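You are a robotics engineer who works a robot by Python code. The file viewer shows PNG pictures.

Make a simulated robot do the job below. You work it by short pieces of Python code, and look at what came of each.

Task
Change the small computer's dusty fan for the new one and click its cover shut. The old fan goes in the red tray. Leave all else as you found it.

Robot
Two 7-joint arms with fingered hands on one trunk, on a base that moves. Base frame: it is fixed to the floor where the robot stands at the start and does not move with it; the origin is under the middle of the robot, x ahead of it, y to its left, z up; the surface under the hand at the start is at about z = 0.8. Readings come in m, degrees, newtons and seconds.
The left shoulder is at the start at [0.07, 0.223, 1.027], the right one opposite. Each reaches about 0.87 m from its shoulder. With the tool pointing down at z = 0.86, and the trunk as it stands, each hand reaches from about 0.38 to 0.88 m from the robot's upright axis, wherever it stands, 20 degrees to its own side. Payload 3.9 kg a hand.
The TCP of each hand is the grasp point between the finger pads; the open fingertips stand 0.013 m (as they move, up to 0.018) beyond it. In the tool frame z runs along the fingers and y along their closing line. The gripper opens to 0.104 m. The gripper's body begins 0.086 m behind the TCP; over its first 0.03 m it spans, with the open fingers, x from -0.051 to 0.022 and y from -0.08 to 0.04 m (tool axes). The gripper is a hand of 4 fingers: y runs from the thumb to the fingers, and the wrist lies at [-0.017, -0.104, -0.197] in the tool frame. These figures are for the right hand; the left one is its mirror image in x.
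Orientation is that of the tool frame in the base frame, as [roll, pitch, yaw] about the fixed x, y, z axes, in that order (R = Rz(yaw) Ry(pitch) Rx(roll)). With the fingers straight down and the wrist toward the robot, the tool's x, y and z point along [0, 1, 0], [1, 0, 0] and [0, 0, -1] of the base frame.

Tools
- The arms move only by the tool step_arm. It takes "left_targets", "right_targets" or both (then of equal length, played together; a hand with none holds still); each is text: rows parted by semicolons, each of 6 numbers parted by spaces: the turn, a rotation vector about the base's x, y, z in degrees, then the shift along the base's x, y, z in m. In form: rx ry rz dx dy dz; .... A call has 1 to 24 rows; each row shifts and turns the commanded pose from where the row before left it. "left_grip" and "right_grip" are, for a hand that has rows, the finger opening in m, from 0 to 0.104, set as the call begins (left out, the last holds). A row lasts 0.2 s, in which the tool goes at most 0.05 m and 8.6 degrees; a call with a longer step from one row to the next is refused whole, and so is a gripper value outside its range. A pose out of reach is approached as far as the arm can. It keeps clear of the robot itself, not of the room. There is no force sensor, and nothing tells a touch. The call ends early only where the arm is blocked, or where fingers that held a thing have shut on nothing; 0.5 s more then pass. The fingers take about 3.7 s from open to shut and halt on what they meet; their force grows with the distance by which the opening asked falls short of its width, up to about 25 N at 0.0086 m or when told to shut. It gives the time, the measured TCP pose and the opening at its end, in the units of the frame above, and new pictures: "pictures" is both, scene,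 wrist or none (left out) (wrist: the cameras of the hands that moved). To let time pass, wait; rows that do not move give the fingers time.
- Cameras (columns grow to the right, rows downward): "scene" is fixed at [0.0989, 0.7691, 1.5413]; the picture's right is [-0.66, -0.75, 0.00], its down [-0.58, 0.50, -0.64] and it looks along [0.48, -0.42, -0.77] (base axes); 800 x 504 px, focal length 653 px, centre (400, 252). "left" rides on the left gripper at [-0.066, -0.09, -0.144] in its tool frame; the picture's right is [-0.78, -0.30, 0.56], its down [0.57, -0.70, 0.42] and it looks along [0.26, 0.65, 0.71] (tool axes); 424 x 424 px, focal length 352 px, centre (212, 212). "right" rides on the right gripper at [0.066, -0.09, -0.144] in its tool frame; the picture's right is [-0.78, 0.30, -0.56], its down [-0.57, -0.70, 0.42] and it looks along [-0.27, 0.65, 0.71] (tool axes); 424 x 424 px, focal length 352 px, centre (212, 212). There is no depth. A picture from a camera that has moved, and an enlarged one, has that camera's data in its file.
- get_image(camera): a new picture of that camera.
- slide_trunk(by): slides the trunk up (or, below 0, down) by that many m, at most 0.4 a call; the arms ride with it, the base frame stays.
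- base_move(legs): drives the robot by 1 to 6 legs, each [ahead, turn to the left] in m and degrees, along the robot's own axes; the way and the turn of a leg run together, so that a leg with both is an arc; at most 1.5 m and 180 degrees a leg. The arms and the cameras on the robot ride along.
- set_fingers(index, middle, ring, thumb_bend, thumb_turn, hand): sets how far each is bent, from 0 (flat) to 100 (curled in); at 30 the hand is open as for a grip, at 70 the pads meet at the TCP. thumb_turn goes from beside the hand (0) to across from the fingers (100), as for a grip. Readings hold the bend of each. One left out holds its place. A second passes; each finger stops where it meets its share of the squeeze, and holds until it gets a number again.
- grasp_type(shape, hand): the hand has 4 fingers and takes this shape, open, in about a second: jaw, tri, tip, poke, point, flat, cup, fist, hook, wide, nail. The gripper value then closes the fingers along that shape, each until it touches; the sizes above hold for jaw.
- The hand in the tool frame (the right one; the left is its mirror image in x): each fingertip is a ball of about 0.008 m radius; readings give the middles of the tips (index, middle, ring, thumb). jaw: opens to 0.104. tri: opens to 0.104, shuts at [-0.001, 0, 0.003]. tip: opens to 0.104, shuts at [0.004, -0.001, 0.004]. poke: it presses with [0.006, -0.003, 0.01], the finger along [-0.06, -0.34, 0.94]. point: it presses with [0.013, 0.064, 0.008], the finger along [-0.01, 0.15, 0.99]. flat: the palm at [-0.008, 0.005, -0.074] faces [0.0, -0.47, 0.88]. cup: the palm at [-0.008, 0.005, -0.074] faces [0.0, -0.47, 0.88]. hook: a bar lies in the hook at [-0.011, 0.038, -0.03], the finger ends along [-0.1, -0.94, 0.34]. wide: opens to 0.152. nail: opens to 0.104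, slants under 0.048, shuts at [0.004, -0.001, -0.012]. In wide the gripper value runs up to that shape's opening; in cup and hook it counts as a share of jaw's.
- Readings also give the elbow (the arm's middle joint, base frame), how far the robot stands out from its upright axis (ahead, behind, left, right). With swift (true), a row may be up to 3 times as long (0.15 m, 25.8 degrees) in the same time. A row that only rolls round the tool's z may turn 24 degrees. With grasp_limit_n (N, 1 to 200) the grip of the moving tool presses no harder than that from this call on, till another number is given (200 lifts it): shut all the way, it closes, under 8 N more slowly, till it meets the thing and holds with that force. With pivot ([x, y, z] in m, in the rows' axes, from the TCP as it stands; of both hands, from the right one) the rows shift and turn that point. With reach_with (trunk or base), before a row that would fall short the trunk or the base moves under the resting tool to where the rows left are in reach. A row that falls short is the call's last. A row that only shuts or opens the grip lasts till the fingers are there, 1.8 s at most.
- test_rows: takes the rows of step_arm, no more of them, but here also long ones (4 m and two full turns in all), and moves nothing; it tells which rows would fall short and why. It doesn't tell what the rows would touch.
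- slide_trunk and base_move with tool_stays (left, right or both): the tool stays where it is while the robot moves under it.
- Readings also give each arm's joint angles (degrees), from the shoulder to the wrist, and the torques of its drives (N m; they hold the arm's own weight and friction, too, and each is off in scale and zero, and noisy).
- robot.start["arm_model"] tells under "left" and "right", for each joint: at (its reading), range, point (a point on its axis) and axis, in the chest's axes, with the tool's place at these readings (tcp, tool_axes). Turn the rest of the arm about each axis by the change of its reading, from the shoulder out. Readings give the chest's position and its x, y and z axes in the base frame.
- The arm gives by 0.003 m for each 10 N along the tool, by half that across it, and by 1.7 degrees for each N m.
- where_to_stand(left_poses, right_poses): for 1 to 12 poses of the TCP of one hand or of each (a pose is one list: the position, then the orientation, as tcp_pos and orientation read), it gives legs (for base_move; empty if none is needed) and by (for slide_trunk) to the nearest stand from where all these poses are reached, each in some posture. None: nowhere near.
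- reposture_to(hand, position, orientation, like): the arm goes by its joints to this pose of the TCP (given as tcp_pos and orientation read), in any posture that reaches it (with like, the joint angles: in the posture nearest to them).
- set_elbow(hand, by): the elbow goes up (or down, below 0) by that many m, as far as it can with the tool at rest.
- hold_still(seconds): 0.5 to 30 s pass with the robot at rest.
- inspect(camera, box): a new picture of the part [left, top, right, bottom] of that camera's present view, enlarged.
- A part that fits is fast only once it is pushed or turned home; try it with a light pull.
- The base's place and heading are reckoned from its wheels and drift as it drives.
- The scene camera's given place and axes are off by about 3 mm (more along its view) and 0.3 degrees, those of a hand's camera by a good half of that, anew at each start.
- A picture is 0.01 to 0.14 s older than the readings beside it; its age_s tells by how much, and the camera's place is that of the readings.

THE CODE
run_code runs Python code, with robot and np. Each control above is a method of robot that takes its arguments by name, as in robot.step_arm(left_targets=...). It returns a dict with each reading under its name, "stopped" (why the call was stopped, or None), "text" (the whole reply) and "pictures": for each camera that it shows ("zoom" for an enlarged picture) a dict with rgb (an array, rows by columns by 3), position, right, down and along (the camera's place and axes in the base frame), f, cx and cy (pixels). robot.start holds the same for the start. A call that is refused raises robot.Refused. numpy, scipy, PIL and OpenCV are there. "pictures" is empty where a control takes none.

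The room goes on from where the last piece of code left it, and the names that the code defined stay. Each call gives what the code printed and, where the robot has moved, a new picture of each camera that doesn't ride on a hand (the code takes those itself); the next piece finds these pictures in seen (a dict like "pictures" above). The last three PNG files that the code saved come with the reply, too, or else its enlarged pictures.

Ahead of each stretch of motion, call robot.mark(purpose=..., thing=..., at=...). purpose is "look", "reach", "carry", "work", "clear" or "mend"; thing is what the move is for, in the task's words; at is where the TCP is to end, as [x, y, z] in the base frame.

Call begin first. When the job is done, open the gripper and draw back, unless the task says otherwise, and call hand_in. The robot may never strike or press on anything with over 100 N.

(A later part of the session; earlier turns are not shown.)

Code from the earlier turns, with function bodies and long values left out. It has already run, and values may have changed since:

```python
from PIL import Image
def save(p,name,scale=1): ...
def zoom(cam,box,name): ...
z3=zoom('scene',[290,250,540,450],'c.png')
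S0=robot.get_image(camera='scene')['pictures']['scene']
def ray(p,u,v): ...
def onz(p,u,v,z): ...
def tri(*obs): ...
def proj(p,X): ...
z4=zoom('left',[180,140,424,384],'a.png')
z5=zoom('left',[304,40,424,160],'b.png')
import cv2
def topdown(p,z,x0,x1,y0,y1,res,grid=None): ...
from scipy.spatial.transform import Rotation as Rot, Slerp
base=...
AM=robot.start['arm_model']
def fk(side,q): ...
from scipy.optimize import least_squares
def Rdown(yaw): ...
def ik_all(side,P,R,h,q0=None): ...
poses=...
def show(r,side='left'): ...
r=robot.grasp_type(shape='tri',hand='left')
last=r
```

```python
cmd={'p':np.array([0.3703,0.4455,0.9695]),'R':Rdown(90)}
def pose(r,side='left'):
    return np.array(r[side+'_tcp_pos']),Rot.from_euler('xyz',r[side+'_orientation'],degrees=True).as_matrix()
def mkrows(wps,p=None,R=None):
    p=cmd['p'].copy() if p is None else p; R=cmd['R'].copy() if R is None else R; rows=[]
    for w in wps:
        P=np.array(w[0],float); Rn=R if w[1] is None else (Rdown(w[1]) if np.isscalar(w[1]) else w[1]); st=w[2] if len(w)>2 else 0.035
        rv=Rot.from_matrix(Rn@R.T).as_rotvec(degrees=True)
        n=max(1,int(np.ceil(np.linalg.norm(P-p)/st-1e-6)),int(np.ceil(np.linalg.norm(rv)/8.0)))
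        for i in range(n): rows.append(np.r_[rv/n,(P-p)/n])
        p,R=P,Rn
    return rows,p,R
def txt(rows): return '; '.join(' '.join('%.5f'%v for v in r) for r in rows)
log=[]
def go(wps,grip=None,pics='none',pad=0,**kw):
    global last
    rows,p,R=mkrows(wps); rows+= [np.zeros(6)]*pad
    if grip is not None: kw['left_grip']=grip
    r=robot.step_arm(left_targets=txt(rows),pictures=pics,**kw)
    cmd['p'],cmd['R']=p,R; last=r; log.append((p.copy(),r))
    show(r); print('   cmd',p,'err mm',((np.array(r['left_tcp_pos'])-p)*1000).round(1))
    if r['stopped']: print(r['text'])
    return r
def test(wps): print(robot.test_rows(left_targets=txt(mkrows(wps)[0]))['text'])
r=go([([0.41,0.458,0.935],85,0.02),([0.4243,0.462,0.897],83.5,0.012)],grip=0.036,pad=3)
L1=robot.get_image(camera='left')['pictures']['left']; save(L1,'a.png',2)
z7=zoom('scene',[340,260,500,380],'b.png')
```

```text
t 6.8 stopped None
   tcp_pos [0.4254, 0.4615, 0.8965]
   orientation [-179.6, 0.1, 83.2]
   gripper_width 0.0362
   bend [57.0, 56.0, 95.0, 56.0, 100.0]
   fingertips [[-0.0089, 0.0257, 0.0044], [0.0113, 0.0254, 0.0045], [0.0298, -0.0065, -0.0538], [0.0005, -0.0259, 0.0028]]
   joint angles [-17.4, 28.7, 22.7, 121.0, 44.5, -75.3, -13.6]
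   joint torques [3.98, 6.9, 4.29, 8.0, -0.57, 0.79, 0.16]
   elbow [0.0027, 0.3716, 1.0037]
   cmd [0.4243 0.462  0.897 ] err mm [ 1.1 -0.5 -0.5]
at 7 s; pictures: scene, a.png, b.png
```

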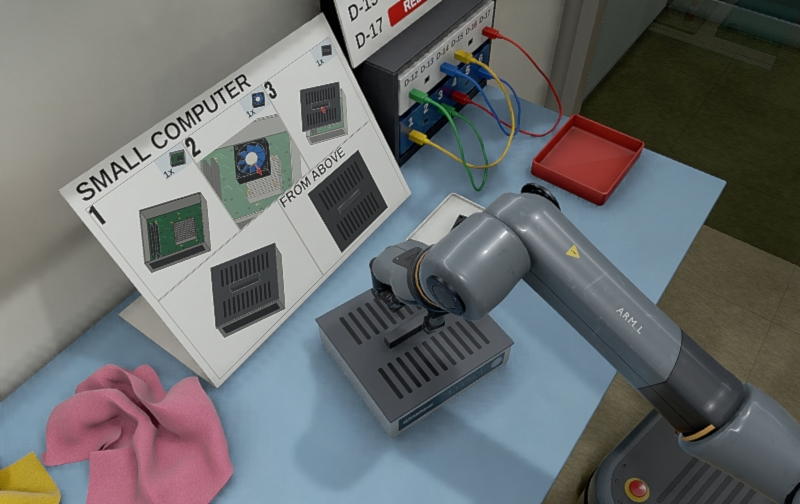

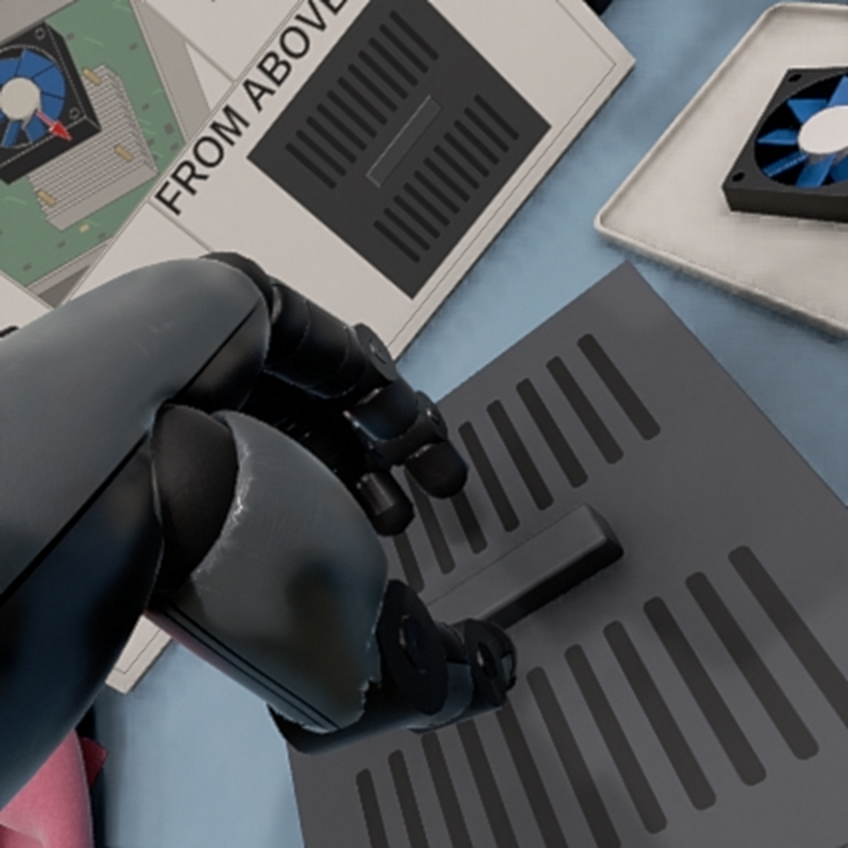

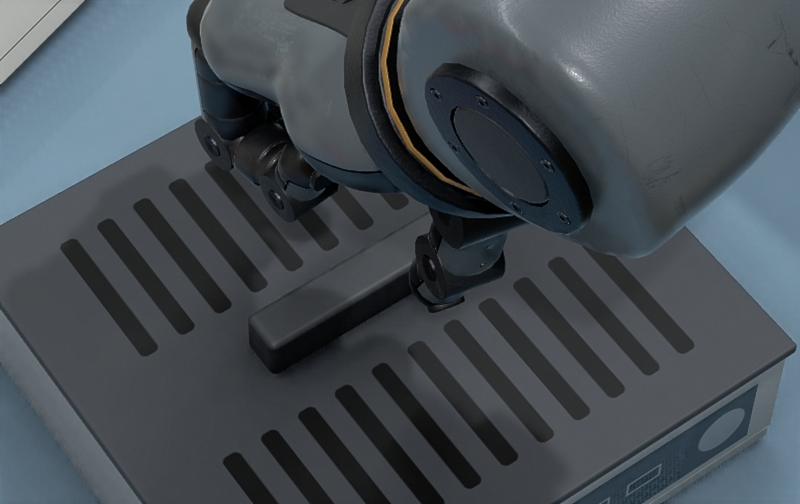

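```python
def tips(r):
    p,R=pose(r); return p+np.array(r['left_fingertips'])@R.T
def overlay(p,pts=(),lines=(),name='a.png',scale=2,balls=()):
    im=cv2.resize(np.asarray(p['rgb']).astype('uint8'),None,fx=scale,fy=scale,interpolation=cv2.INTER_CUBIC)
    im=(255*(im/255.)**0.7).astype('uint8')
    I=lambda X:tuple(int(round(a)) for a in (proj(p,X)*scale-0.5)*16)
    for X in pts: cv2.circle(im,I(X),32,(255,0,0),-1,cv2.LINE_AA,4)
    for X,rad in balls: cv2.circle(im,I(X),int(16*scale*p['f']*rad/((np.array(X)-p['position'])@p['along'])),(0,255,0),1,cv2.LINE_AA,4)
    for A,B in lines: cv2.line(im,I(A),I(B),(255,255,0),1,cv2.LINE_AA,4)
    Image.fromarray(im).save(name)
z8=zoom('left',[170,120,424,400],'a.png')
overlay(z8,balls=[(t,0.008) for t in tips(last)])
print(tri((z4,460/2,55/2),(L1,629/2,261/2)))
for a,b,c in [((583,232),(628,636),(806,748)),((529,172),(534,445),(741,556)),((472,111),(454,286),(651,432))]:
    print(tri((z4,b[0]/2,b[1]/2),(L1,c[0]/2,c[1]/2)),tri((z3,*a),(L1,c[0]/2,c[1]/2)))
print('fan',tri((z5,360/2,607/2),(L1,722/2,187/2)),tri((z5,407/2,587/2),(L1,739.5/2,177/2)),tri((z5,602/2,314/2),(L1,795/2,77/2)),tri((z5,388/2,671/2),(L1,729/2,210/2)))
print('board',tri((z5,198/2,157/2),(L1,635/2,62/2)),tri((z5,198/2,157/2),(L1,635/2,62/2),(S0,411.5,194)))
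```

```text
(array([0.5032, 0.363 , 0.8469]), [0.00048183115718572716, 0.0004818311571857383])
(array([0.3614, 0.4169, 0.8173]), [0.005990670025954972, 0.005990670025954952]) (array([0.3479, 0.4171, 0.8768]), [0.003897824930570028, 0.003897824930569989])
(array([0.3969, 0.4027, 0.8515]), [0.0001687270377707051, 0.0001687270377708441]) (array([0.3923, 0.4029, 0.8616]), [0.0007341404470184499, 0.0007341404470185537])
(array([0.4407, 0.3979, 0.853 ]), [0.000247463565768555, 0.000247463565768494]) (array([0.4369, 0.3981, 0.8605]), [0.0008628551861557685, 0.0008628551861557568])
fan (array([0.5314, 0.3104, 0.8122]), [0.0004555286321580458, 0.00045552863215813277]) (array([0.5273, 0.3047, 0.8145]), [0.0004986655593544342, 0.000498665559354404]) (array([0.5472, 0.2607, 0.8149]), [0.00022979059220759363, 0.00022979059220763109]) (array([0.5309, 0.3109, 0.7981]), [0.0002460489604607815, 0.0002460489604607032])
board (array([0.6529, 0.2715, 0.7942]), [0.00019453013046575275, 0.00019453013046590676]) (array([0.6369, 0.276 , 0.8084]), [0.00032307246630083875, 0.0029710109186382996, 0.003288344171475929])
at 7 s; pictures: a.png
```

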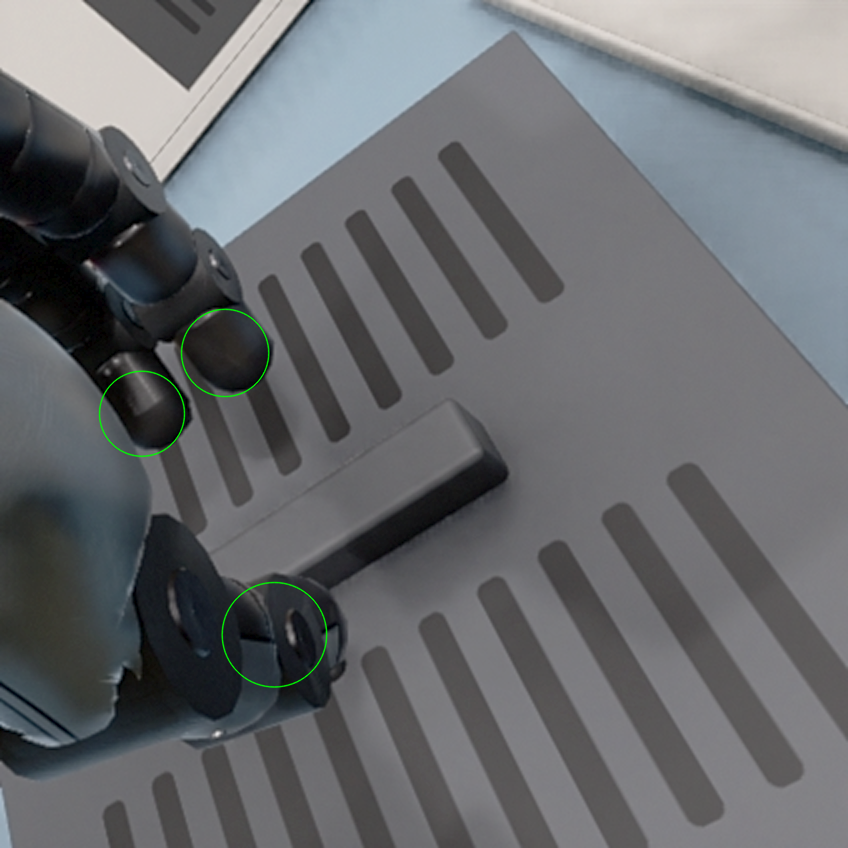

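```python
from scipy import ndimage as ndi
def rect(p,c,yaw,half,res):
    # view from above in a frame at c turned by yaw: rows = -a (a ahead), cols = -b (b left)
    a=np.arange(half,-half-1e-9,-res);A,B=np.meshgrid(a,a,indexing='ij')
    ca,sa=np.cos(np.radians(yaw)),np.sin(np.radians(yaw))
    P=np.stack([c[0]+A*ca-B*sa,c[1]+A*sa+B*ca,np.full_like(A,c[2])],-1)
    uv=proj(p,P.reshape(-1,3)).reshape(len(a),len(a),2).astype('float32')-0.5
    return cv2.remap(np.asarray(p['rgb']).astype('uint8'),uv[...,0],uv[...,1],cv2.INTER_CUBIC),P
z9=zoom('left',[160,160,424,424],'c.png')
C0=np.array([0.4243,0.462,0.856])
ims=[]
slotobs={}
for nm,p in [('z3',z3),('z7',z7),('z4',z4),('z8',z8),('z9',z9)]:
    im,P=rect(p,C0,-6.5,0.1,0.00025)
    g=ndi.gaussian_filter(im.mean(2),1.0); bg=ndi.grey_closing(g,size=(1,41)); bg=ndi.gaussian_filter(bg,3)
    m=(g<0.76*bg)&(g>3); m=ndi.binary_opening(m,iterations=3)
    lab,n=ndi.label(m); vis=(255*(im/255.)**.6).astype('uint8'); L=[]
    for i in range(1,n+1):
        rr,cc=np.nonzero(lab==i)
        h=np.ptp(rr);w=np.ptp(cc)
        if 165<h<205 and 15<w<32 and len(rr)>0.75*h*w:
            pts=P[rr,cc];mu=pts.mean(0);ev,V=np.linalg.eigh(np.cov(pts[:,:2].T));d=np.r_[V[:,1]*np.sign(V[0,1]),0]*np.sqrt(3*ev[1])
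            L.append((0.1-rr.mean()*.00025,0.1-cc.mean()*.00025,proj(p,mu+d),proj(p,mu-d),2*np.linalg.norm(d)))
            cv2.circle(vis,(int(cc.mean()),int(rr.mean())),4,(255,0,0),-1)
    slotobs[nm]=L; ims.append(cv2.resize(vis,(500,500)))
    print(nm,[(round(l[0]*1000,1),round(l[1]*1000,1),round(l[4]*1000,1)) for l in sorted(L,key=lambda l:(l[0]>0,l[1]))])
Image.fromarray(np.vstack([np.hstack(ims[:3]),np.hstack(ims[3:]+[ims[0]*0])])).save('a.png')
```

```text
z3 [(np.float64(-44.1), np.float64(-64.8), np.float64(47.3)), (np.float64(-44.3), np.float64(-51.8), np.float64(47.1)), (np.float64(-44.2), np.float64(-38.8), np.float64(47.3)), (np.float64(-44.3), np.float64(-26.0), np.float64(47.3)), (np.float64(-44.3), np.float64(-12.9), np.float64(47.1)), (np.float64(-44.4), np.float64(0.0), np.float64(47.3)), (np.float64(-44.2), np.float64(13.0), np.float64(47.1)), (np.float64(-44.7), np.float64(25.9), np.float64(47.5)), (np.float64(-44.7), np.float64(38.8), np.float64(47.5)), (np.float64(-44.5), np.float64(51.7), np.float64(47.2)), (np.float64(-44.5), np.float64(64.6), np.float64(47.3)), (np.float64(44.1), np.float64(-64.9), np.float64(46.3)), (np.float64(44.2), np.float64(-51.9), np.float64(46.7)), (np.float64(44.1), np.float64(-38.9), np.float64(46.4)), (np.float64(44.4), np.float64(-26.0), np.float64(46.9)), (np.float64(44.3), np.float64(-13.0), np.float64(47.2)), (np.float64(44.6), np.float64(-0.1), np.float64(47.2)), (np.float64(44.3), np.float64(12.9), np.float64(47.4)), (np.float64(44.3), np.float64(25.9), np.float64(47.2)), (np.float64(44.4), np.float64(38.7), np.float64(47.3)), (np.float64(44.2), np.float64(51.6), np.float64(47.3)), (np.float64(44.0), np.float64(64.6), np.float64(47.4))]
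z7 [(np.float64(-47.3), np.float64(-64.7), np.float64(41.2)), (np.float64(-44.4), np.float64(-51.8), np.float64(47.2)), (np.float64(-44.1), np.float64(-38.8), np.float64(47.4)), (np.float64(-44.3), np.float64(-26.0), np.float64(47.3)), (np.float64(-44.0), np.float64(-13.0), np.float64(47.0)), (np.float64(-44.9), np.float64(0.0), np.float64(47.4)), (np.float64(-44.3), np.float64(13.0), np.float64(47.4)), (np.float64(-42.9), np.float64(25.9), np.float64(44.3)), (np.float64(44.4), np.float64(25.9), np.float64(47.2)), (np.float64(44.2), np.float64(38.6), np.float64(47.3)), (np.float64(44.3), np.float64(51.6), np.float64(47.4)), (np.float64(44.1), np.float64(64.6), np.float64(47.2))]
z4 [(np.float64(-43.8), np.float64(-62.7), np.float64(46.3)), (np.float64(-43.8), np.float64(-50.0), np.float64(46.4)), (np.float64(-43.9), np.float64(-37.3), np.float64(46.4)), (np.float64(-43.9), np.float64(-24.8), np.float64(46.4)), (np.float64(-43.9), np.float64(-12.1), np.float64(46.3)), (np.float64(-43.9), np.float64(0.6), np.float64(46.4)), (np.float64(43.6), np.float64(-62.7), np.float64(46.3)), (np.float64(43.4), np.float64(-49.9), np.float64(46.6)), (np.float64(43.4), np.float64(-37.3), np.float64(46.5)), (np.float64(43.4), np.float64(-24.7), np.float64(46.5)), (np.float64(43.4), np.float64(-11.9), np.float64(46.3)), (np.float64(43.4), np.float64(0.7), np.float64(46.4)), (np.float64(43.3), np.float64(13.4), np.float64(46.4)), (np.float64(43.4), np.float64(26.1), np.float64(46.6)), (np.float64(43.3), np.float64(38.7), np.float64(46.6)), (np.float64(43.2), np.float64(51.3), np.float64(46.5))]
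z8 [(np.float64(-43.2), np.float64(-49.5), np.float64(45.6)), (np.float64(-43.1), np.float64(-36.9), np.float64(45.7)), (np.float64(-41.5), np.float64(-24.6), np.float64(42.6)), (np.float64(42.7), np.float64(-62.0), np.float64(45.8)), (np.float64(42.7), np.float64(-49.4), np.float64(45.8)), (np.float64(42.7), np.float64(-36.8), np.float64(45.8)), (np.float64(42.7), np.float64(-24.5), np.float64(45.9)), (np.float64(42.6), np.float64(-11.9), np.float64(45.9))]
z9 [(np.float64(-43.3), np.float64(-49.5), np.float64(45.6)), (np.float64(-43.1), np.float64(-36.9), np.float64(45.7)), (np.float64(-43.1), np.float64(-24.6), np.float64(45.7)), (np.float64(-43.2), np.float64(-12.0), np.float64(45.6)), (np.float64(-42.1), np.float64(0.5), np.float64(43.0)), (np.float64(42.8), np.float64(-62.0), np.float64(45.7)), (np.float64(42.7), np.float64(-49.4), np.float64(45.7)), (np.float64(42.9), np.float64(-36.8), np.float64(45.8)), (np.float64(42.6), np.float64(-24.5), np.float64(45.9)), (np.float64(42.6), np.float64(-11.9), np.float64(45.9))]
at 7 s; pictures: c.png, a.png
```

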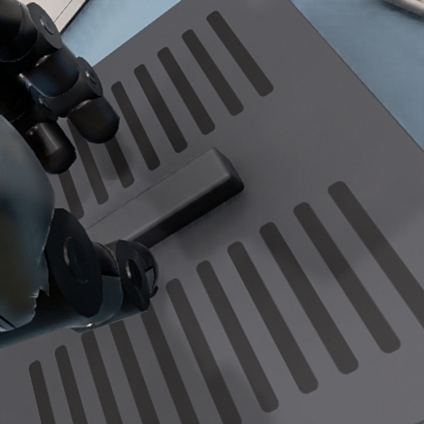

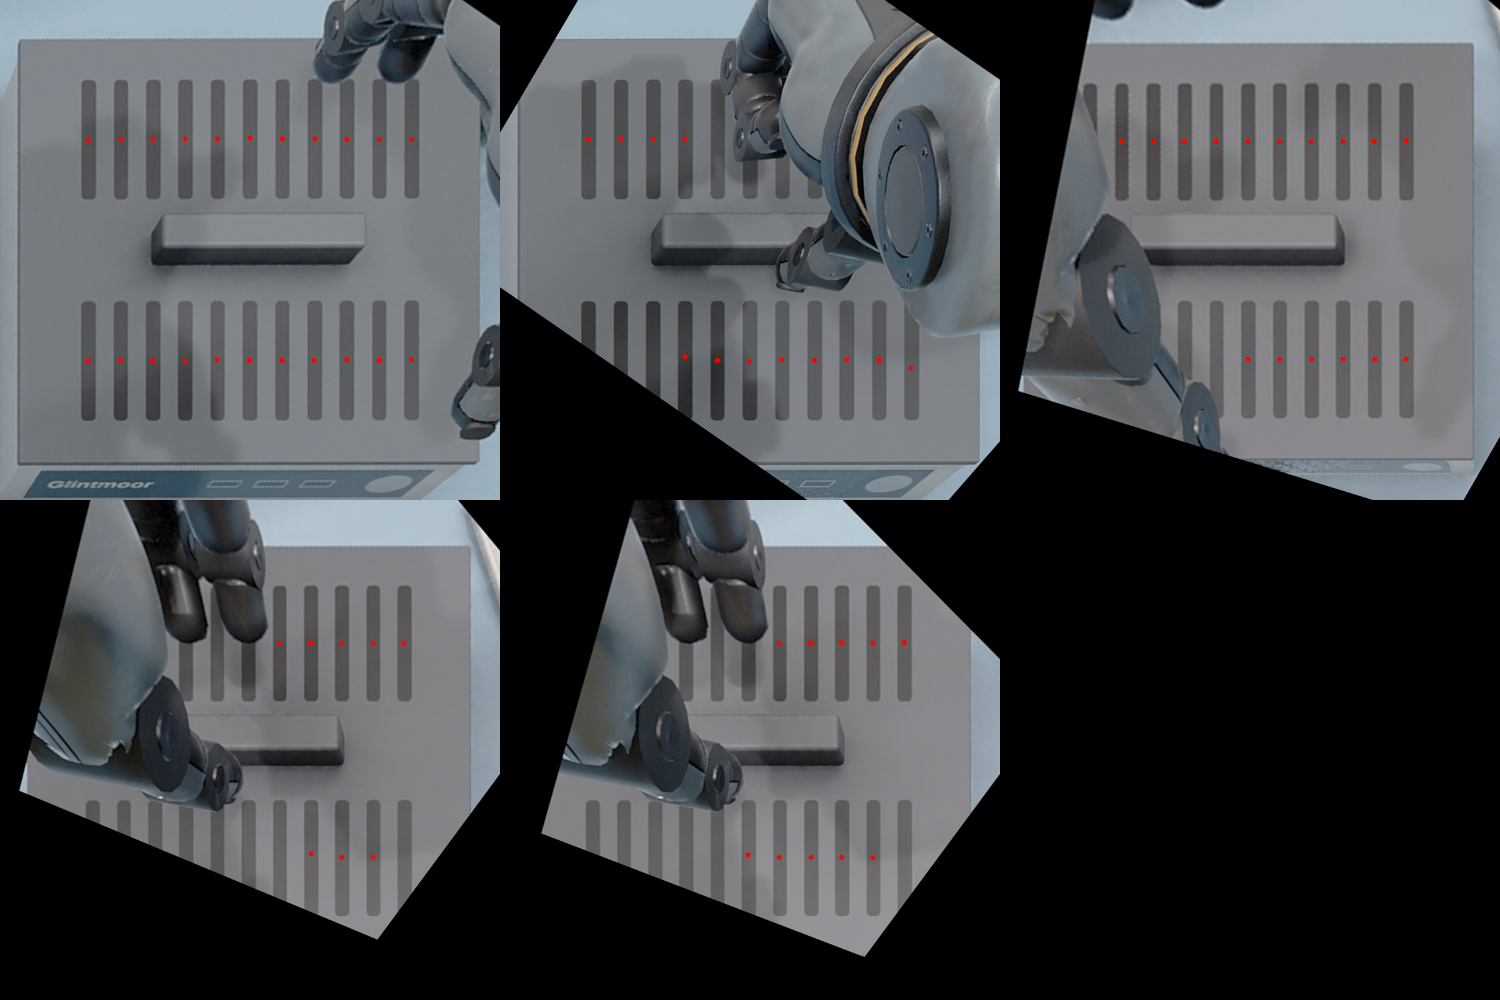

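```python
def adj(p,e):
    # e: shift (camera axes, m) and turn (camera axes, rad)
    B=np.stack([p['right'],p['down'],p['along']],1).astype(float)
    U,_,Vt=np.linalg.svd(B);B=U@Vt
    q=dict(p); q['position']=np.array(p['position'])+B@e[:3]
    B2=B@Rot.from_rotvec(e[3:6]).as_matrix(); q['right'],q['down'],q['along']=B2.T
    return q
def Rz(y): return Rot.from_euler('z',y,degrees=True).as_matrix()
views={'z3':z3,'z4':z4,'z9':z9}
obs=[]
for nm in views:
    med=np.median([l[4] for l in slotobs[nm]])
    for l in slotobs[nm]:
        if abs(l[4]-med)<0.0004: obs.append((nm,np.sign(l[0]),round(l[1]/0.0127),l[2],l[3]))
d2r=np.pi/180
sS=np.array([.003,.003,.006,.3*d2r,.3*d2r,.3*d2r])*0.8; sH=sS*0.55; sV=np.array([.0003]*3+[.06*d2r]*3)
def res(x):
    c=x[:3];yaw=x[3];pitch,a0,a1=x[4:7];eS=x[7:13];eH=x[13:19];e0=x[19:25];e1=x[25:31]
    V={'z3':adj(z3,eS*sS),'z4':adj(z4,eH*sH+e0*sV),'z9':adj(z9,eH*sH+e1*sV)};R=Rz(yaw);o=[]
    for nm,s,k,u1,u2 in obs:
        o+=[(proj(V[nm],c+R@[s*a0+a1,k*pitch,0])-u1)/.4,(proj(V[nm],c+R@[s*a0-a1,k*pitch,0])-u2)/.4]
    return np.r_[np.concatenate(o),x[7:]]
s=least_squares(res,np.r_[C0,-6.5,.013,.044,.0235,np.zeros(24)],x_scale='jac')
cov=np.linalg.inv(s.jac.T@s.jac)
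print(s.cost,len(s.fun));print(s.x[:7],np.sqrt(np.diag(cov))[:7]);print(s.x[7:].reshape(4,6))
eS=s.x[7:13]*sS;eH=s.x[13:19]*sH;COV=s.x[:7].copy()
A3=adj(z3,eS);A4=adj(z4,eH+s.x[19:25]*sV);A8=adj(z8,eH+s.x[25:31]*sV)
print('handle top corner',tri((A3,457,140),(A4,364/2,366/2),(A8,452/2,398/2)))
print('case bottom',tri((A3,632,286),(A4,833/2,710/2)))
loc=lambda X:Rz(COV[3]).T@(X-COV[:3])
print([loc(onz(A3,*uv,COV[2])) for uv in [(149,175),(338,435),(650,233),(337,250),(468,173)]],loc(onz(A8,509/2,476/2,COV[2])),loc(onz(A8,515/2,31/2,COV[2])))
for h in (.012,.014,.016): print(h,loc(onz(A8,452/2,398/2,COV[2]+h)))
overlay(A8,balls=[(t,0.008) for t in tips(last)])
print(tips(last))
```

```text
24.403792944248444 200
[ 0.4278  0.4651  0.8472 -6.485   0.0131  0.045   0.0239] [0.0018 0.0013 0.0022 0.1161 0.0001 0.0002 0.0001]
[[-0.4445 -0.1153 -0.7626 -1.1785 -1.0395  0.6406]
 [ 0.4281  0.0596 -0.1671 -0.6167  0.1126  0.5115]
 [ 0.4997 -0.0106  0.3945 -0.2575  0.2526  0.2046]
 [-0.4024  0.0242 -0.4135 -0.0228 -0.2014  0.0279]]
handle top corner (array([0.4284, 0.4243, 0.8634]), [0.0007076465579026656, 0.0004082282020214855, 0.0004002378284046907])
case bottom (array([0.3345, 0.3845, 0.7945]), [0.00040284416824846894, 0.0004028441682484673])
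[array([0.0851, 0.0934, 0.    ]), array([-0.0862,  0.0937,  0.    ]), array([-0.086 , -0.0923,  0.    ]), array([-0.0059,  0.0398,  0.    ]), array([-0.0064, -0.0401,  0.    ])] [-0.0059 -0.0395  0.    ] [ 0.085  -0.0931  0.    ]
0.012 [ 0.0079 -0.0396  0.012 ]
0.014 [ 0.0068 -0.0399  0.014 ]
0.016 [ 0.0057 -0.0402  0.016 ]
[[0.4498 0.4496 0.8919]
 [0.4519 0.4697 0.8918]
 [0.4229 0.4919 0.9503]
 [0.3997 0.4651 0.8939]]
at 7 s; pictures: a.png
```

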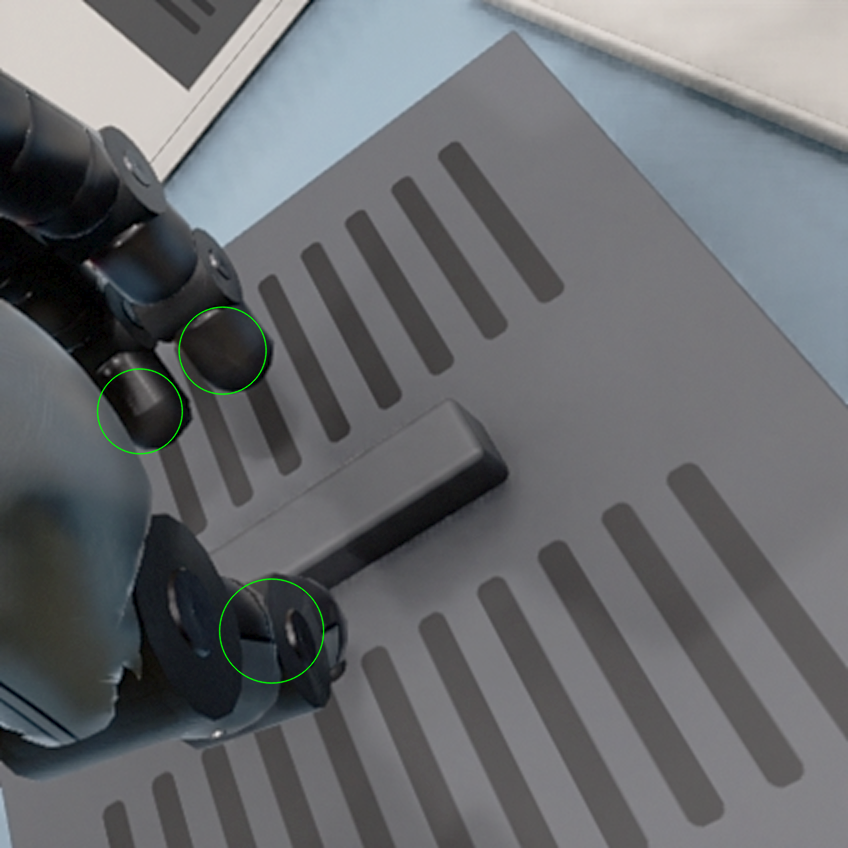

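```python
robot.mark(purpose='reach',thing="small computer's cover",at=[0.427,0.4645,0.862])
r=go([([0.4265,0.4645,0.875],83.5,0.011),([0.4265,0.4645,0.8625],83.5,0.007)])
z10=zoom('left',[170,110,424,364],'a.png')
def slots(p,c,yaw):
    im,P=rect(p,c,yaw,0.1,0.00025)
    g=ndi.gaussian_filter(im.mean(2),1.0); bg=ndi.grey_closing(g,size=(1,41)); bg=ndi.gaussian_filter(bg,3)
    m=(g<0.76*bg)&(g>3); m=ndi.binary_opening(m,iterations=3)
    lab,n=ndi.label(m); L=[]
    for i in range(1,n+1):
        rr,cc=np.nonzero(lab==i)
        h=np.ptp(rr);w=np.ptp(cc)
        if 165<h<215 and 15<w<36 and len(rr)>0.6*h*w:
            pts=P[rr,cc];mu=pts.mean(0);ev,V=np.linalg.eigh(np.cov(pts[:,:2].T));d=np.r_[V[:,1]*np.sign(V[:,1]@Rz(yaw)[:2,0]),0]*np.sqrt(3*ev[1])
            L.append((0.1-rr.mean()*.00025,0.1-cc.mean()*.00025,proj(p,mu+d),proj(p,mu-d),2*np.linalg.norm(d)))
    med=np.median([l[4] for l in L])
    print(np.array([(l[0],l[1],l[4]) for l in L]).T*1000)
    return [(np.sign(l[0]),round(l[1]/0.013),l[2],l[3]) for l in L if abs(l[4]-med)<0.0005]
o10=slots(z10,[0.427,0.4645,0.849],-6.5)
obs+= [('z10',)+o for o in o10]
def res(x):
    c=x[:3];yaw=x[3];pitch,a0,a1=x[4:7];eS=x[7:13];eH=x[13:19]
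    V={'z3':adj(z3,eS*sS),'z4':adj(z4,eH*sH+x[19:25]*sV),'z9':adj(z9,eH*sH+x[25:31]*sV),'z10':adj(z10,eH*sH+x[31:37]*sV)};R=Rz(yaw);o=[]
    for nm,s,k,u1,u2 in obs:
        o+=[(proj(V[nm],c+R@[s*a0+a1,k*pitch,0])-u1)/.3,(proj(V[nm],c+R@[s*a0-a1,k*pitch,0])-u2)/.3]
    return np.r_[np.concatenate(o),x[7:]]
s=least_squares(res,np.r_[C0,-6.5,.013,.044,.0235,np.zeros(30)],x_scale='jac')
cov=np.linalg.inv(s.jac.T@s.jac)
print(s.cost,len(s.fun));print(s.x[:7]*1000,np.sqrt(np.diag(cov))[:7]);print(s.x[7:].reshape(5,6))
overlay(z10,balls=[(t,0.008) for t in tips(last)]);print(tips(last))
z=zoom('scene',[360,280,480,360],'b.png')
```

```text
t 8.2 stopped None
   tcp_pos [0.4271, 0.4641, 0.8677]
   orientation [-179.9, 0.0, 83.3]
   gripper_width 0.0366
   bend [57.0, 56.0, 95.0, 56.0, 100.0]
   fingertips [[-0.0089, 0.0257, 0.0044], [0.0113, 0.0254, 0.0045], [0.0298, -0.0065, -0.0538], [0.0005, -0.0259, 0.0028]]
   joint angles [-17.4, 27.5, 20.6, 116.8, 43.1, -70.9, -16.0]
   joint torques [2.45, 6.28, 2.3, 5.51, -0.34, 0.05, 0.16]
   elbow [0.0053, 0.3639, 0.9995]
   cmd [0.4265 0.4645 0.8625] err mm [ 0.6 -0.4  5.2]
[[ 46.3488  46.3596  46.3661  46.5645 -40.2513]
 [-24.8737 -37.8731 -50.9887 -63.9389 -51.0866]
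 [ 47.9133  47.8548  47.8831  47.8673  41.8371]]
46.355923274774405 222
[  427.4965   464.975    848.0892 -6482.8071    13.051     44.8463
    23.8747] [0.0017 0.0013 0.002  0.112  0.     0.0002 0.0001]
[[-0.366  -0.3485 -0.4858 -1.2899 -0.9973  0.624 ]
 [ 0.5705 -0.0419 -0.2203 -0.912  -0.008   0.8664]
 [ 0.0707 -0.3444  0.6981 -0.1092 -0.2459  0.0437]
 [-1.1592 -0.2334 -1.0388  0.2002 -0.6518 -0.0953]
 [ 1.2182  0.5682  0.3157 -0.5056  0.894   0.4455]]
[[0.4516 0.4523 0.8633]
 [0.4536 0.4724 0.8632]
 [0.4242 0.4944 0.9215]
 [0.4014 0.4676 0.8649]]
at 8 s; pictures: scene, a.png, b.png
```

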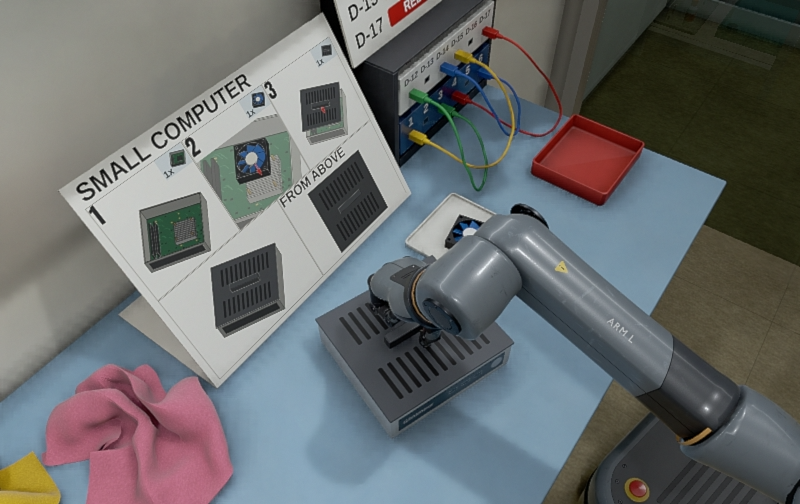

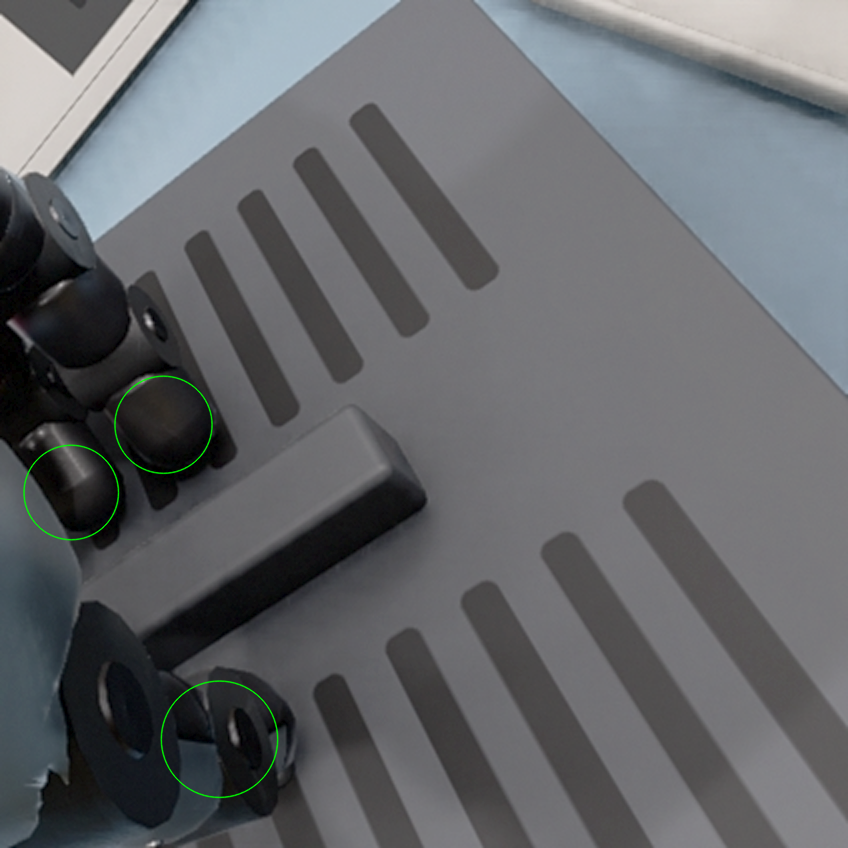

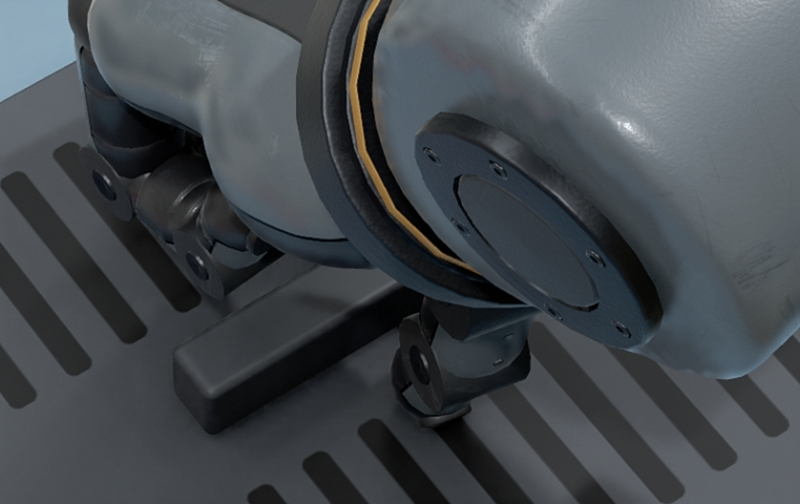

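```python
eS=s.x[7:13]*sS;eH=s.x[13:19]*sH;COV=s.x[:7].copy();e10=s.x[31:37]*sV
def bright(p,name,scale=2,g=0.5):
    im=cv2.resize(np.asarray(p['rgb']).astype('uint8'),None,fx=scale,fy=scale,interpolation=cv2.INTER_CUBIC)
    Image.fromarray((255*(im/255.)**g).astype('uint8')).save(name)
za=zoom('left',[175,180,275,280],'a.png');bright(za,'a.png')
zb=zoom('left',[195,285,285,375],'b.png');bright(zb,'b.png')
zc=zoom('scene',[380,300,470,360],'c.png');bright(zc,'c.png',1.5)
r=robot.get_image(camera='left');print(r['text'])
```

```text
taken
at 8 s; pictures: a.png, b.png, c.png
```

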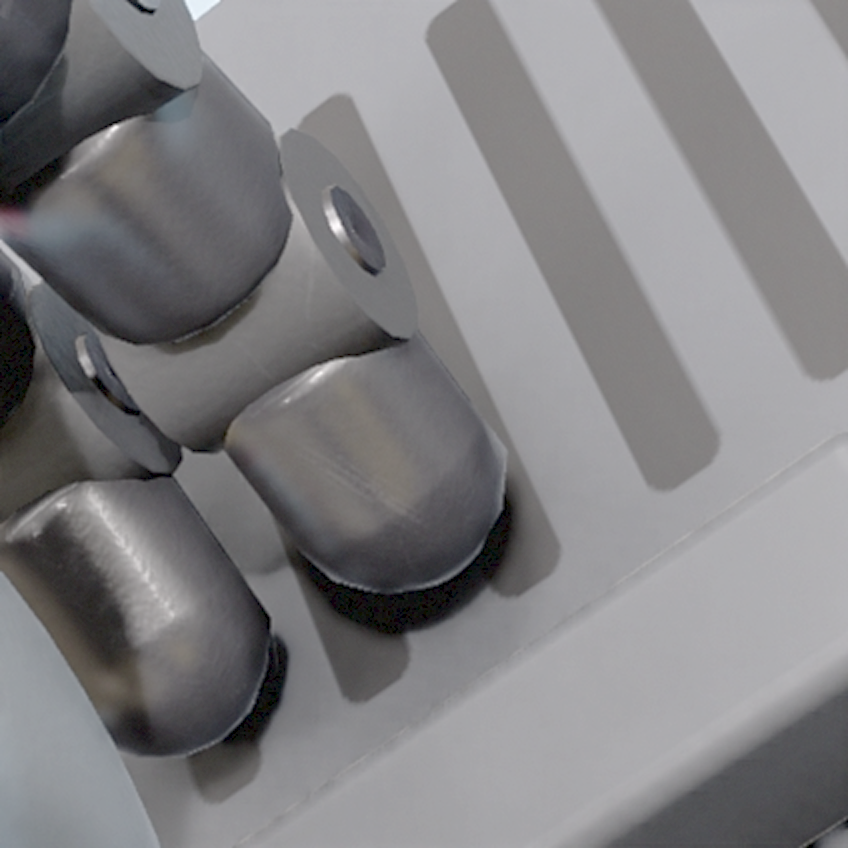

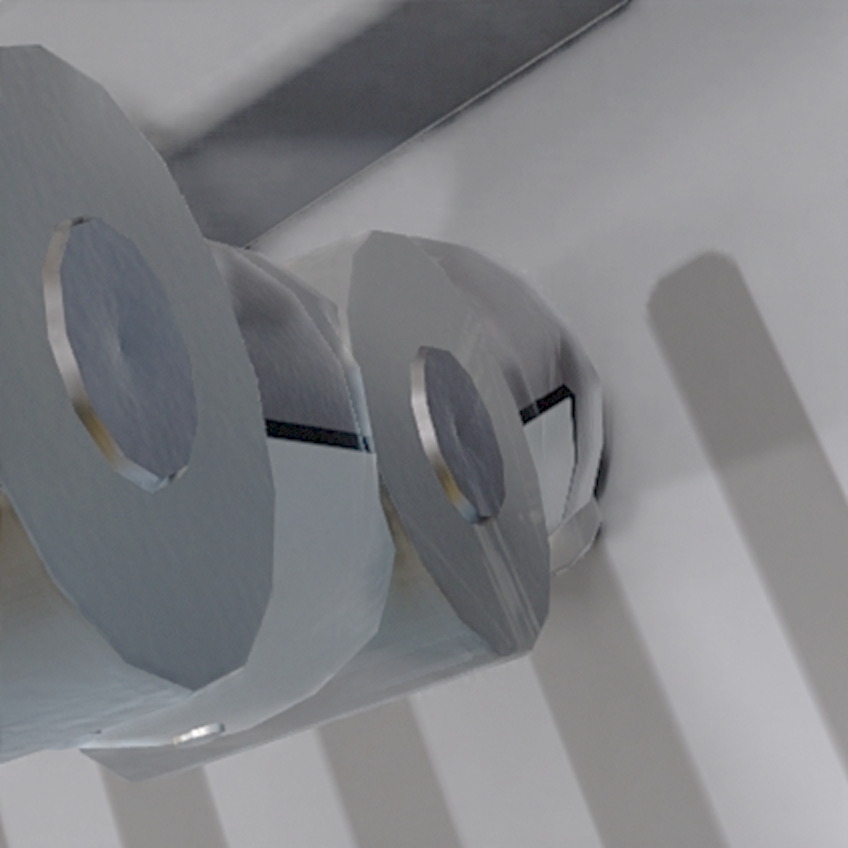

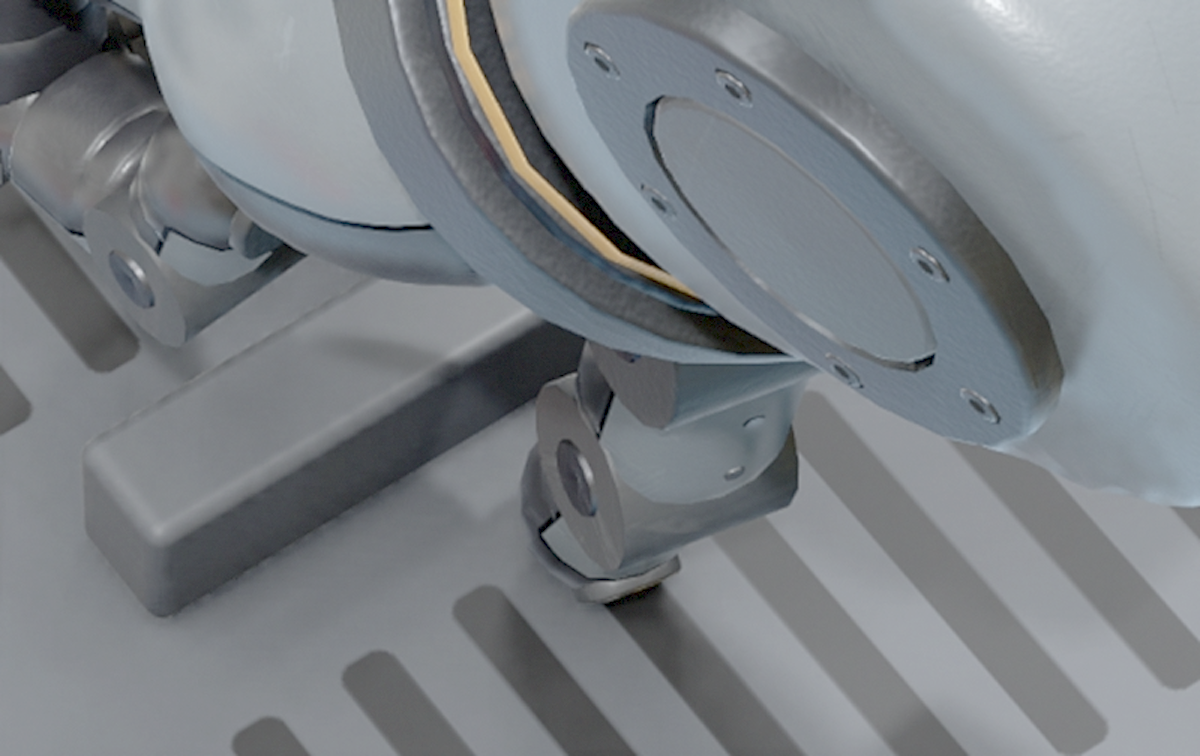

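```python
def jac(r):
    q=np.array(r['left_joint angles'],float);t0,R0_,_=fk('left',q);J=np.zeros((6,7))
    for i in range(7):
        q2=q.copy();q2[i]+=0.01;t,R,_=fk('left',q2)
        J[:3,i]=(t-t0)/np.radians(.01);J[3:,i]=Rot.from_matrix(R@R0_.T).as_rotvec()/np.radians(.01)
    return J
def force(r,r0):
    dt=np.array(r['left_joint torques'])-np.array(r0['left_joint torques']);J=jac(r);w=np.array([1,1,1,1,5,5,5.])
    F=np.linalg.lstsq(-J[:3].T*w[:,None],dt*w,rcond=None)[0]
    return F.round(1),(dt+J[:3].T@F).round(2)
print(force(log[-1][1],log[-2][1]))
rT=last; TP=tips(rT)
outl=[(0,[(300,552),(340,582),(400,594),(455,575),(495,530),(505,470)]),(1,[(120,748),(160,757),(215,740),(255,700),(271,640)])]
sS=np.array([.003,.003,.007,.3*d2r,.3*d2r,.3*d2r]); sH=sS*0.58
def res2(x):
    o=[res(x[:37])];rad=x[37];A=adj(za,x[13:19]*sH)
    for i,pts in outl:
        for u,v in pts:
            c,d=ray(A,u/2,v/2);o.append([(np.linalg.norm(np.cross(TP[i]-c,d))-rad)/0.0007])
    o.append([(rad-0.008)/0.0005,(TP[0][2]-rad-x[2])/0.001])
    return np.concatenate(o)
s=least_squares(res2,np.r_[C0,-6.5,.013,.044,.0235,np.zeros(30),.008],x_scale='jac')
cov=np.linalg.inv(s.jac.T@s.jac)
print(s.cost,len(s.fun));print(s.x[:7]*1000,np.sqrt(np.diag(cov))[:7]);print(s.x[7:37].reshape(5,6),s.x[37],s.fun[-13:])
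```

```text
(array([0.5, 0.7, 5.7]), array([ 0.6 ,  0.73, -0.35, -0.43, -0.  , -0.05,  0.04]))
49.016086273754745 235
[  423.5206   464.7032   854.3162 -6476.717     13.0281    44.7444
    23.8199] [0.0008 0.0005 0.001  0.1361 0.     0.0002 0.0001]
[[ 0.4198 -0.8766 -1.0391 -1.0683 -0.643   0.4157]
 [-0.5235 -0.1883 -1.7767 -0.9301 -0.1175  0.7959]
 [-0.3989 -0.132   1.1862 -0.2866 -0.4673  0.1369]
 [-0.956  -0.3864 -1.3179  0.3461 -0.4973 -0.2032]
 [ 1.2725  0.3638  0.0092 -0.2879  0.9253  0.3656]] 0.007976298312561912 [-0.2472 -0.135   0.1785  0.3203  0.3519  0.0308 -0.218  -0.0195 -0.2288
 -0.3331 -0.4401 -0.0474  0.9626]
at 8 s; pictures: none, as the robot has not moved
```

```python
COV2=s.x[:7].copy();eS2=s.x[7:13]*sS;eH2=s.x[13:19]*sH
r=go([([0.4245,0.465,0.868],83.5,0.01)],grip=0.0,pad=8)
z11=zoom('left',[170,110,424,364],'a.png')
overlay(z11,balls=[(t,0.008) for t in tips(last)]);print(tips(last))
z=zoom('scene',[290,250,540,450],'b.png')
```

```text
t 10.5 stopped None
   tcp_pos [0.4242, 0.4649, 0.8682]
   orientation [-179.8, 0.1, 83.2]
   gripper_width 0.0088
   bend [67.0, 67.0, 100.0, 66.0, 100.0]
   fingertips [[-0.008, 0.0117, 0.0039], [0.0119, 0.0123, 0.0043], [0.03, -0.0071, -0.0609], [-0.0002, -0.0121, 0.0017]]
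   joint angles [-17.9, 27.6, 21.1, 117.5, 43.6, -71.4, -16.0]
   joint torques [3.74, 7.04, 4.77, 7.73, -0.7, 0.6, 0.15]
   elbow [0.0012, 0.3637, 1.004]
   cmd [0.4245 0.465  0.868 ] err mm [-0.3 -0.1  0.2]
[[0.4349 0.4556 0.8643]
 [0.4378 0.4753 0.8638]
 [0.4209 0.4956 0.9291]
 [0.4122 0.4661 0.8665]]
at 10 s; pictures: scene, a.png, b.png
```

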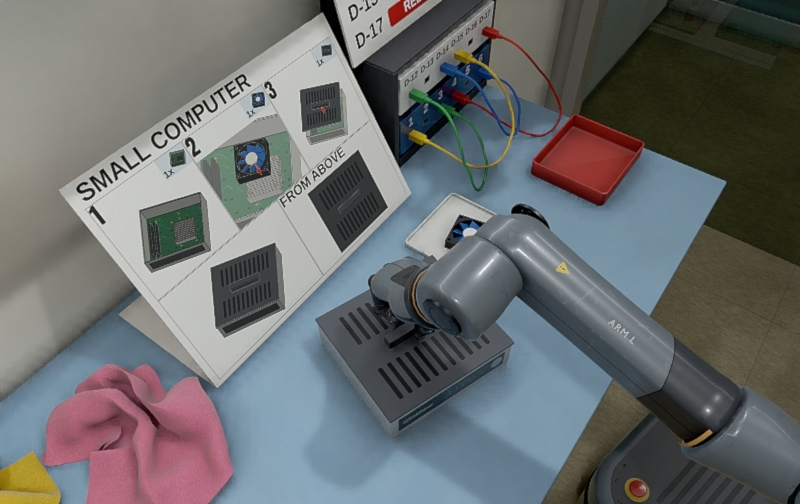

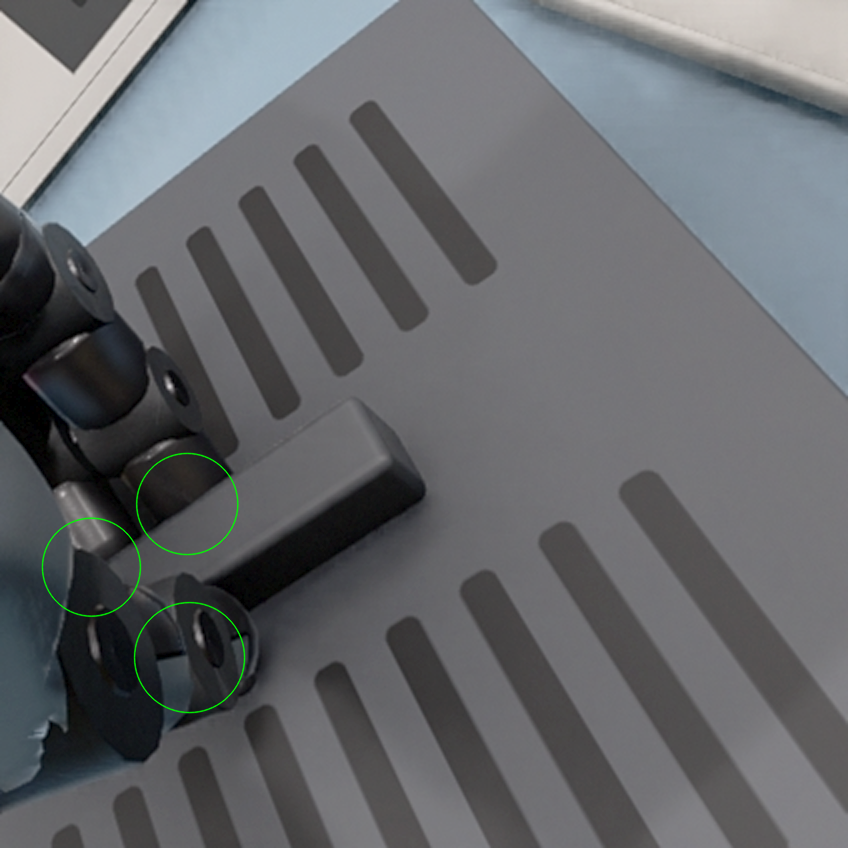

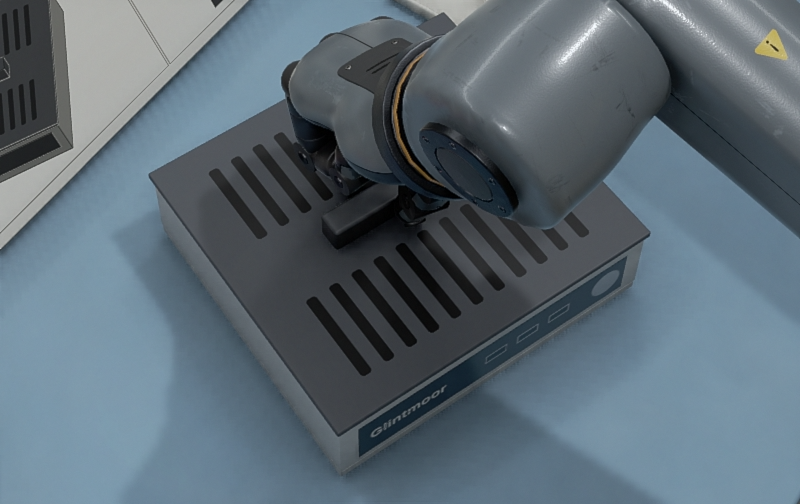

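```python
rG=last; zS_closed=z
zE1=zoom('scene',[310,300,410,440],'c.png'); zE2=zoom('scene',[380,330,520,440],'c.png')
robot.mark(purpose='work',thing="small computer's cover",at=[0.4245,0.465,0.9])
r=go([([0.4245,0.465,0.88],83.5,0.004),([0.4245,0.465,0.90],83.5,0.01)])
print(force(last,rG))
z12=zoom('left',[170,110,424,364],'a.png');save(z12,'a.png',2)
z=zoom('scene',[290,250,540,450],'b.png')
```

```text
t 11.9 stopped None
   tcp_pos [0.4234, 0.4644, 0.9009]
   orientation [-179.7, 0.0, 83.4]
   gripper_width 0.0084
   bend [67.0, 67.0, 100.0, 66.0, 100.0]
   fingertips [[-0.008, 0.0117, 0.0039], [0.0119, 0.0123, 0.0043], [0.0298, -0.0047, -0.0643], [0.0, -0.0125, 0.0022]]
   joint angles [-17.5, 29.3, 23.1, 121.0, 45.1, -75.5, -13.4]
   joint torques [4.35, 8.05, 4.7, 8.13, -0.51, 0.86, 0.19]
   elbow [0.0076, 0.3745, 1.0061]
   cmd [0.4245 0.465  0.9   ] err mm [-1.1 -0.6  0.9]
(array([-0.8,  0.6, -1.2]), array([-0.19,  0.88, -0.09, -0.25,  0.04,  0.01, -0.  ]))
at 12 s; pictures: scene, c.png, a.png, b.png
```

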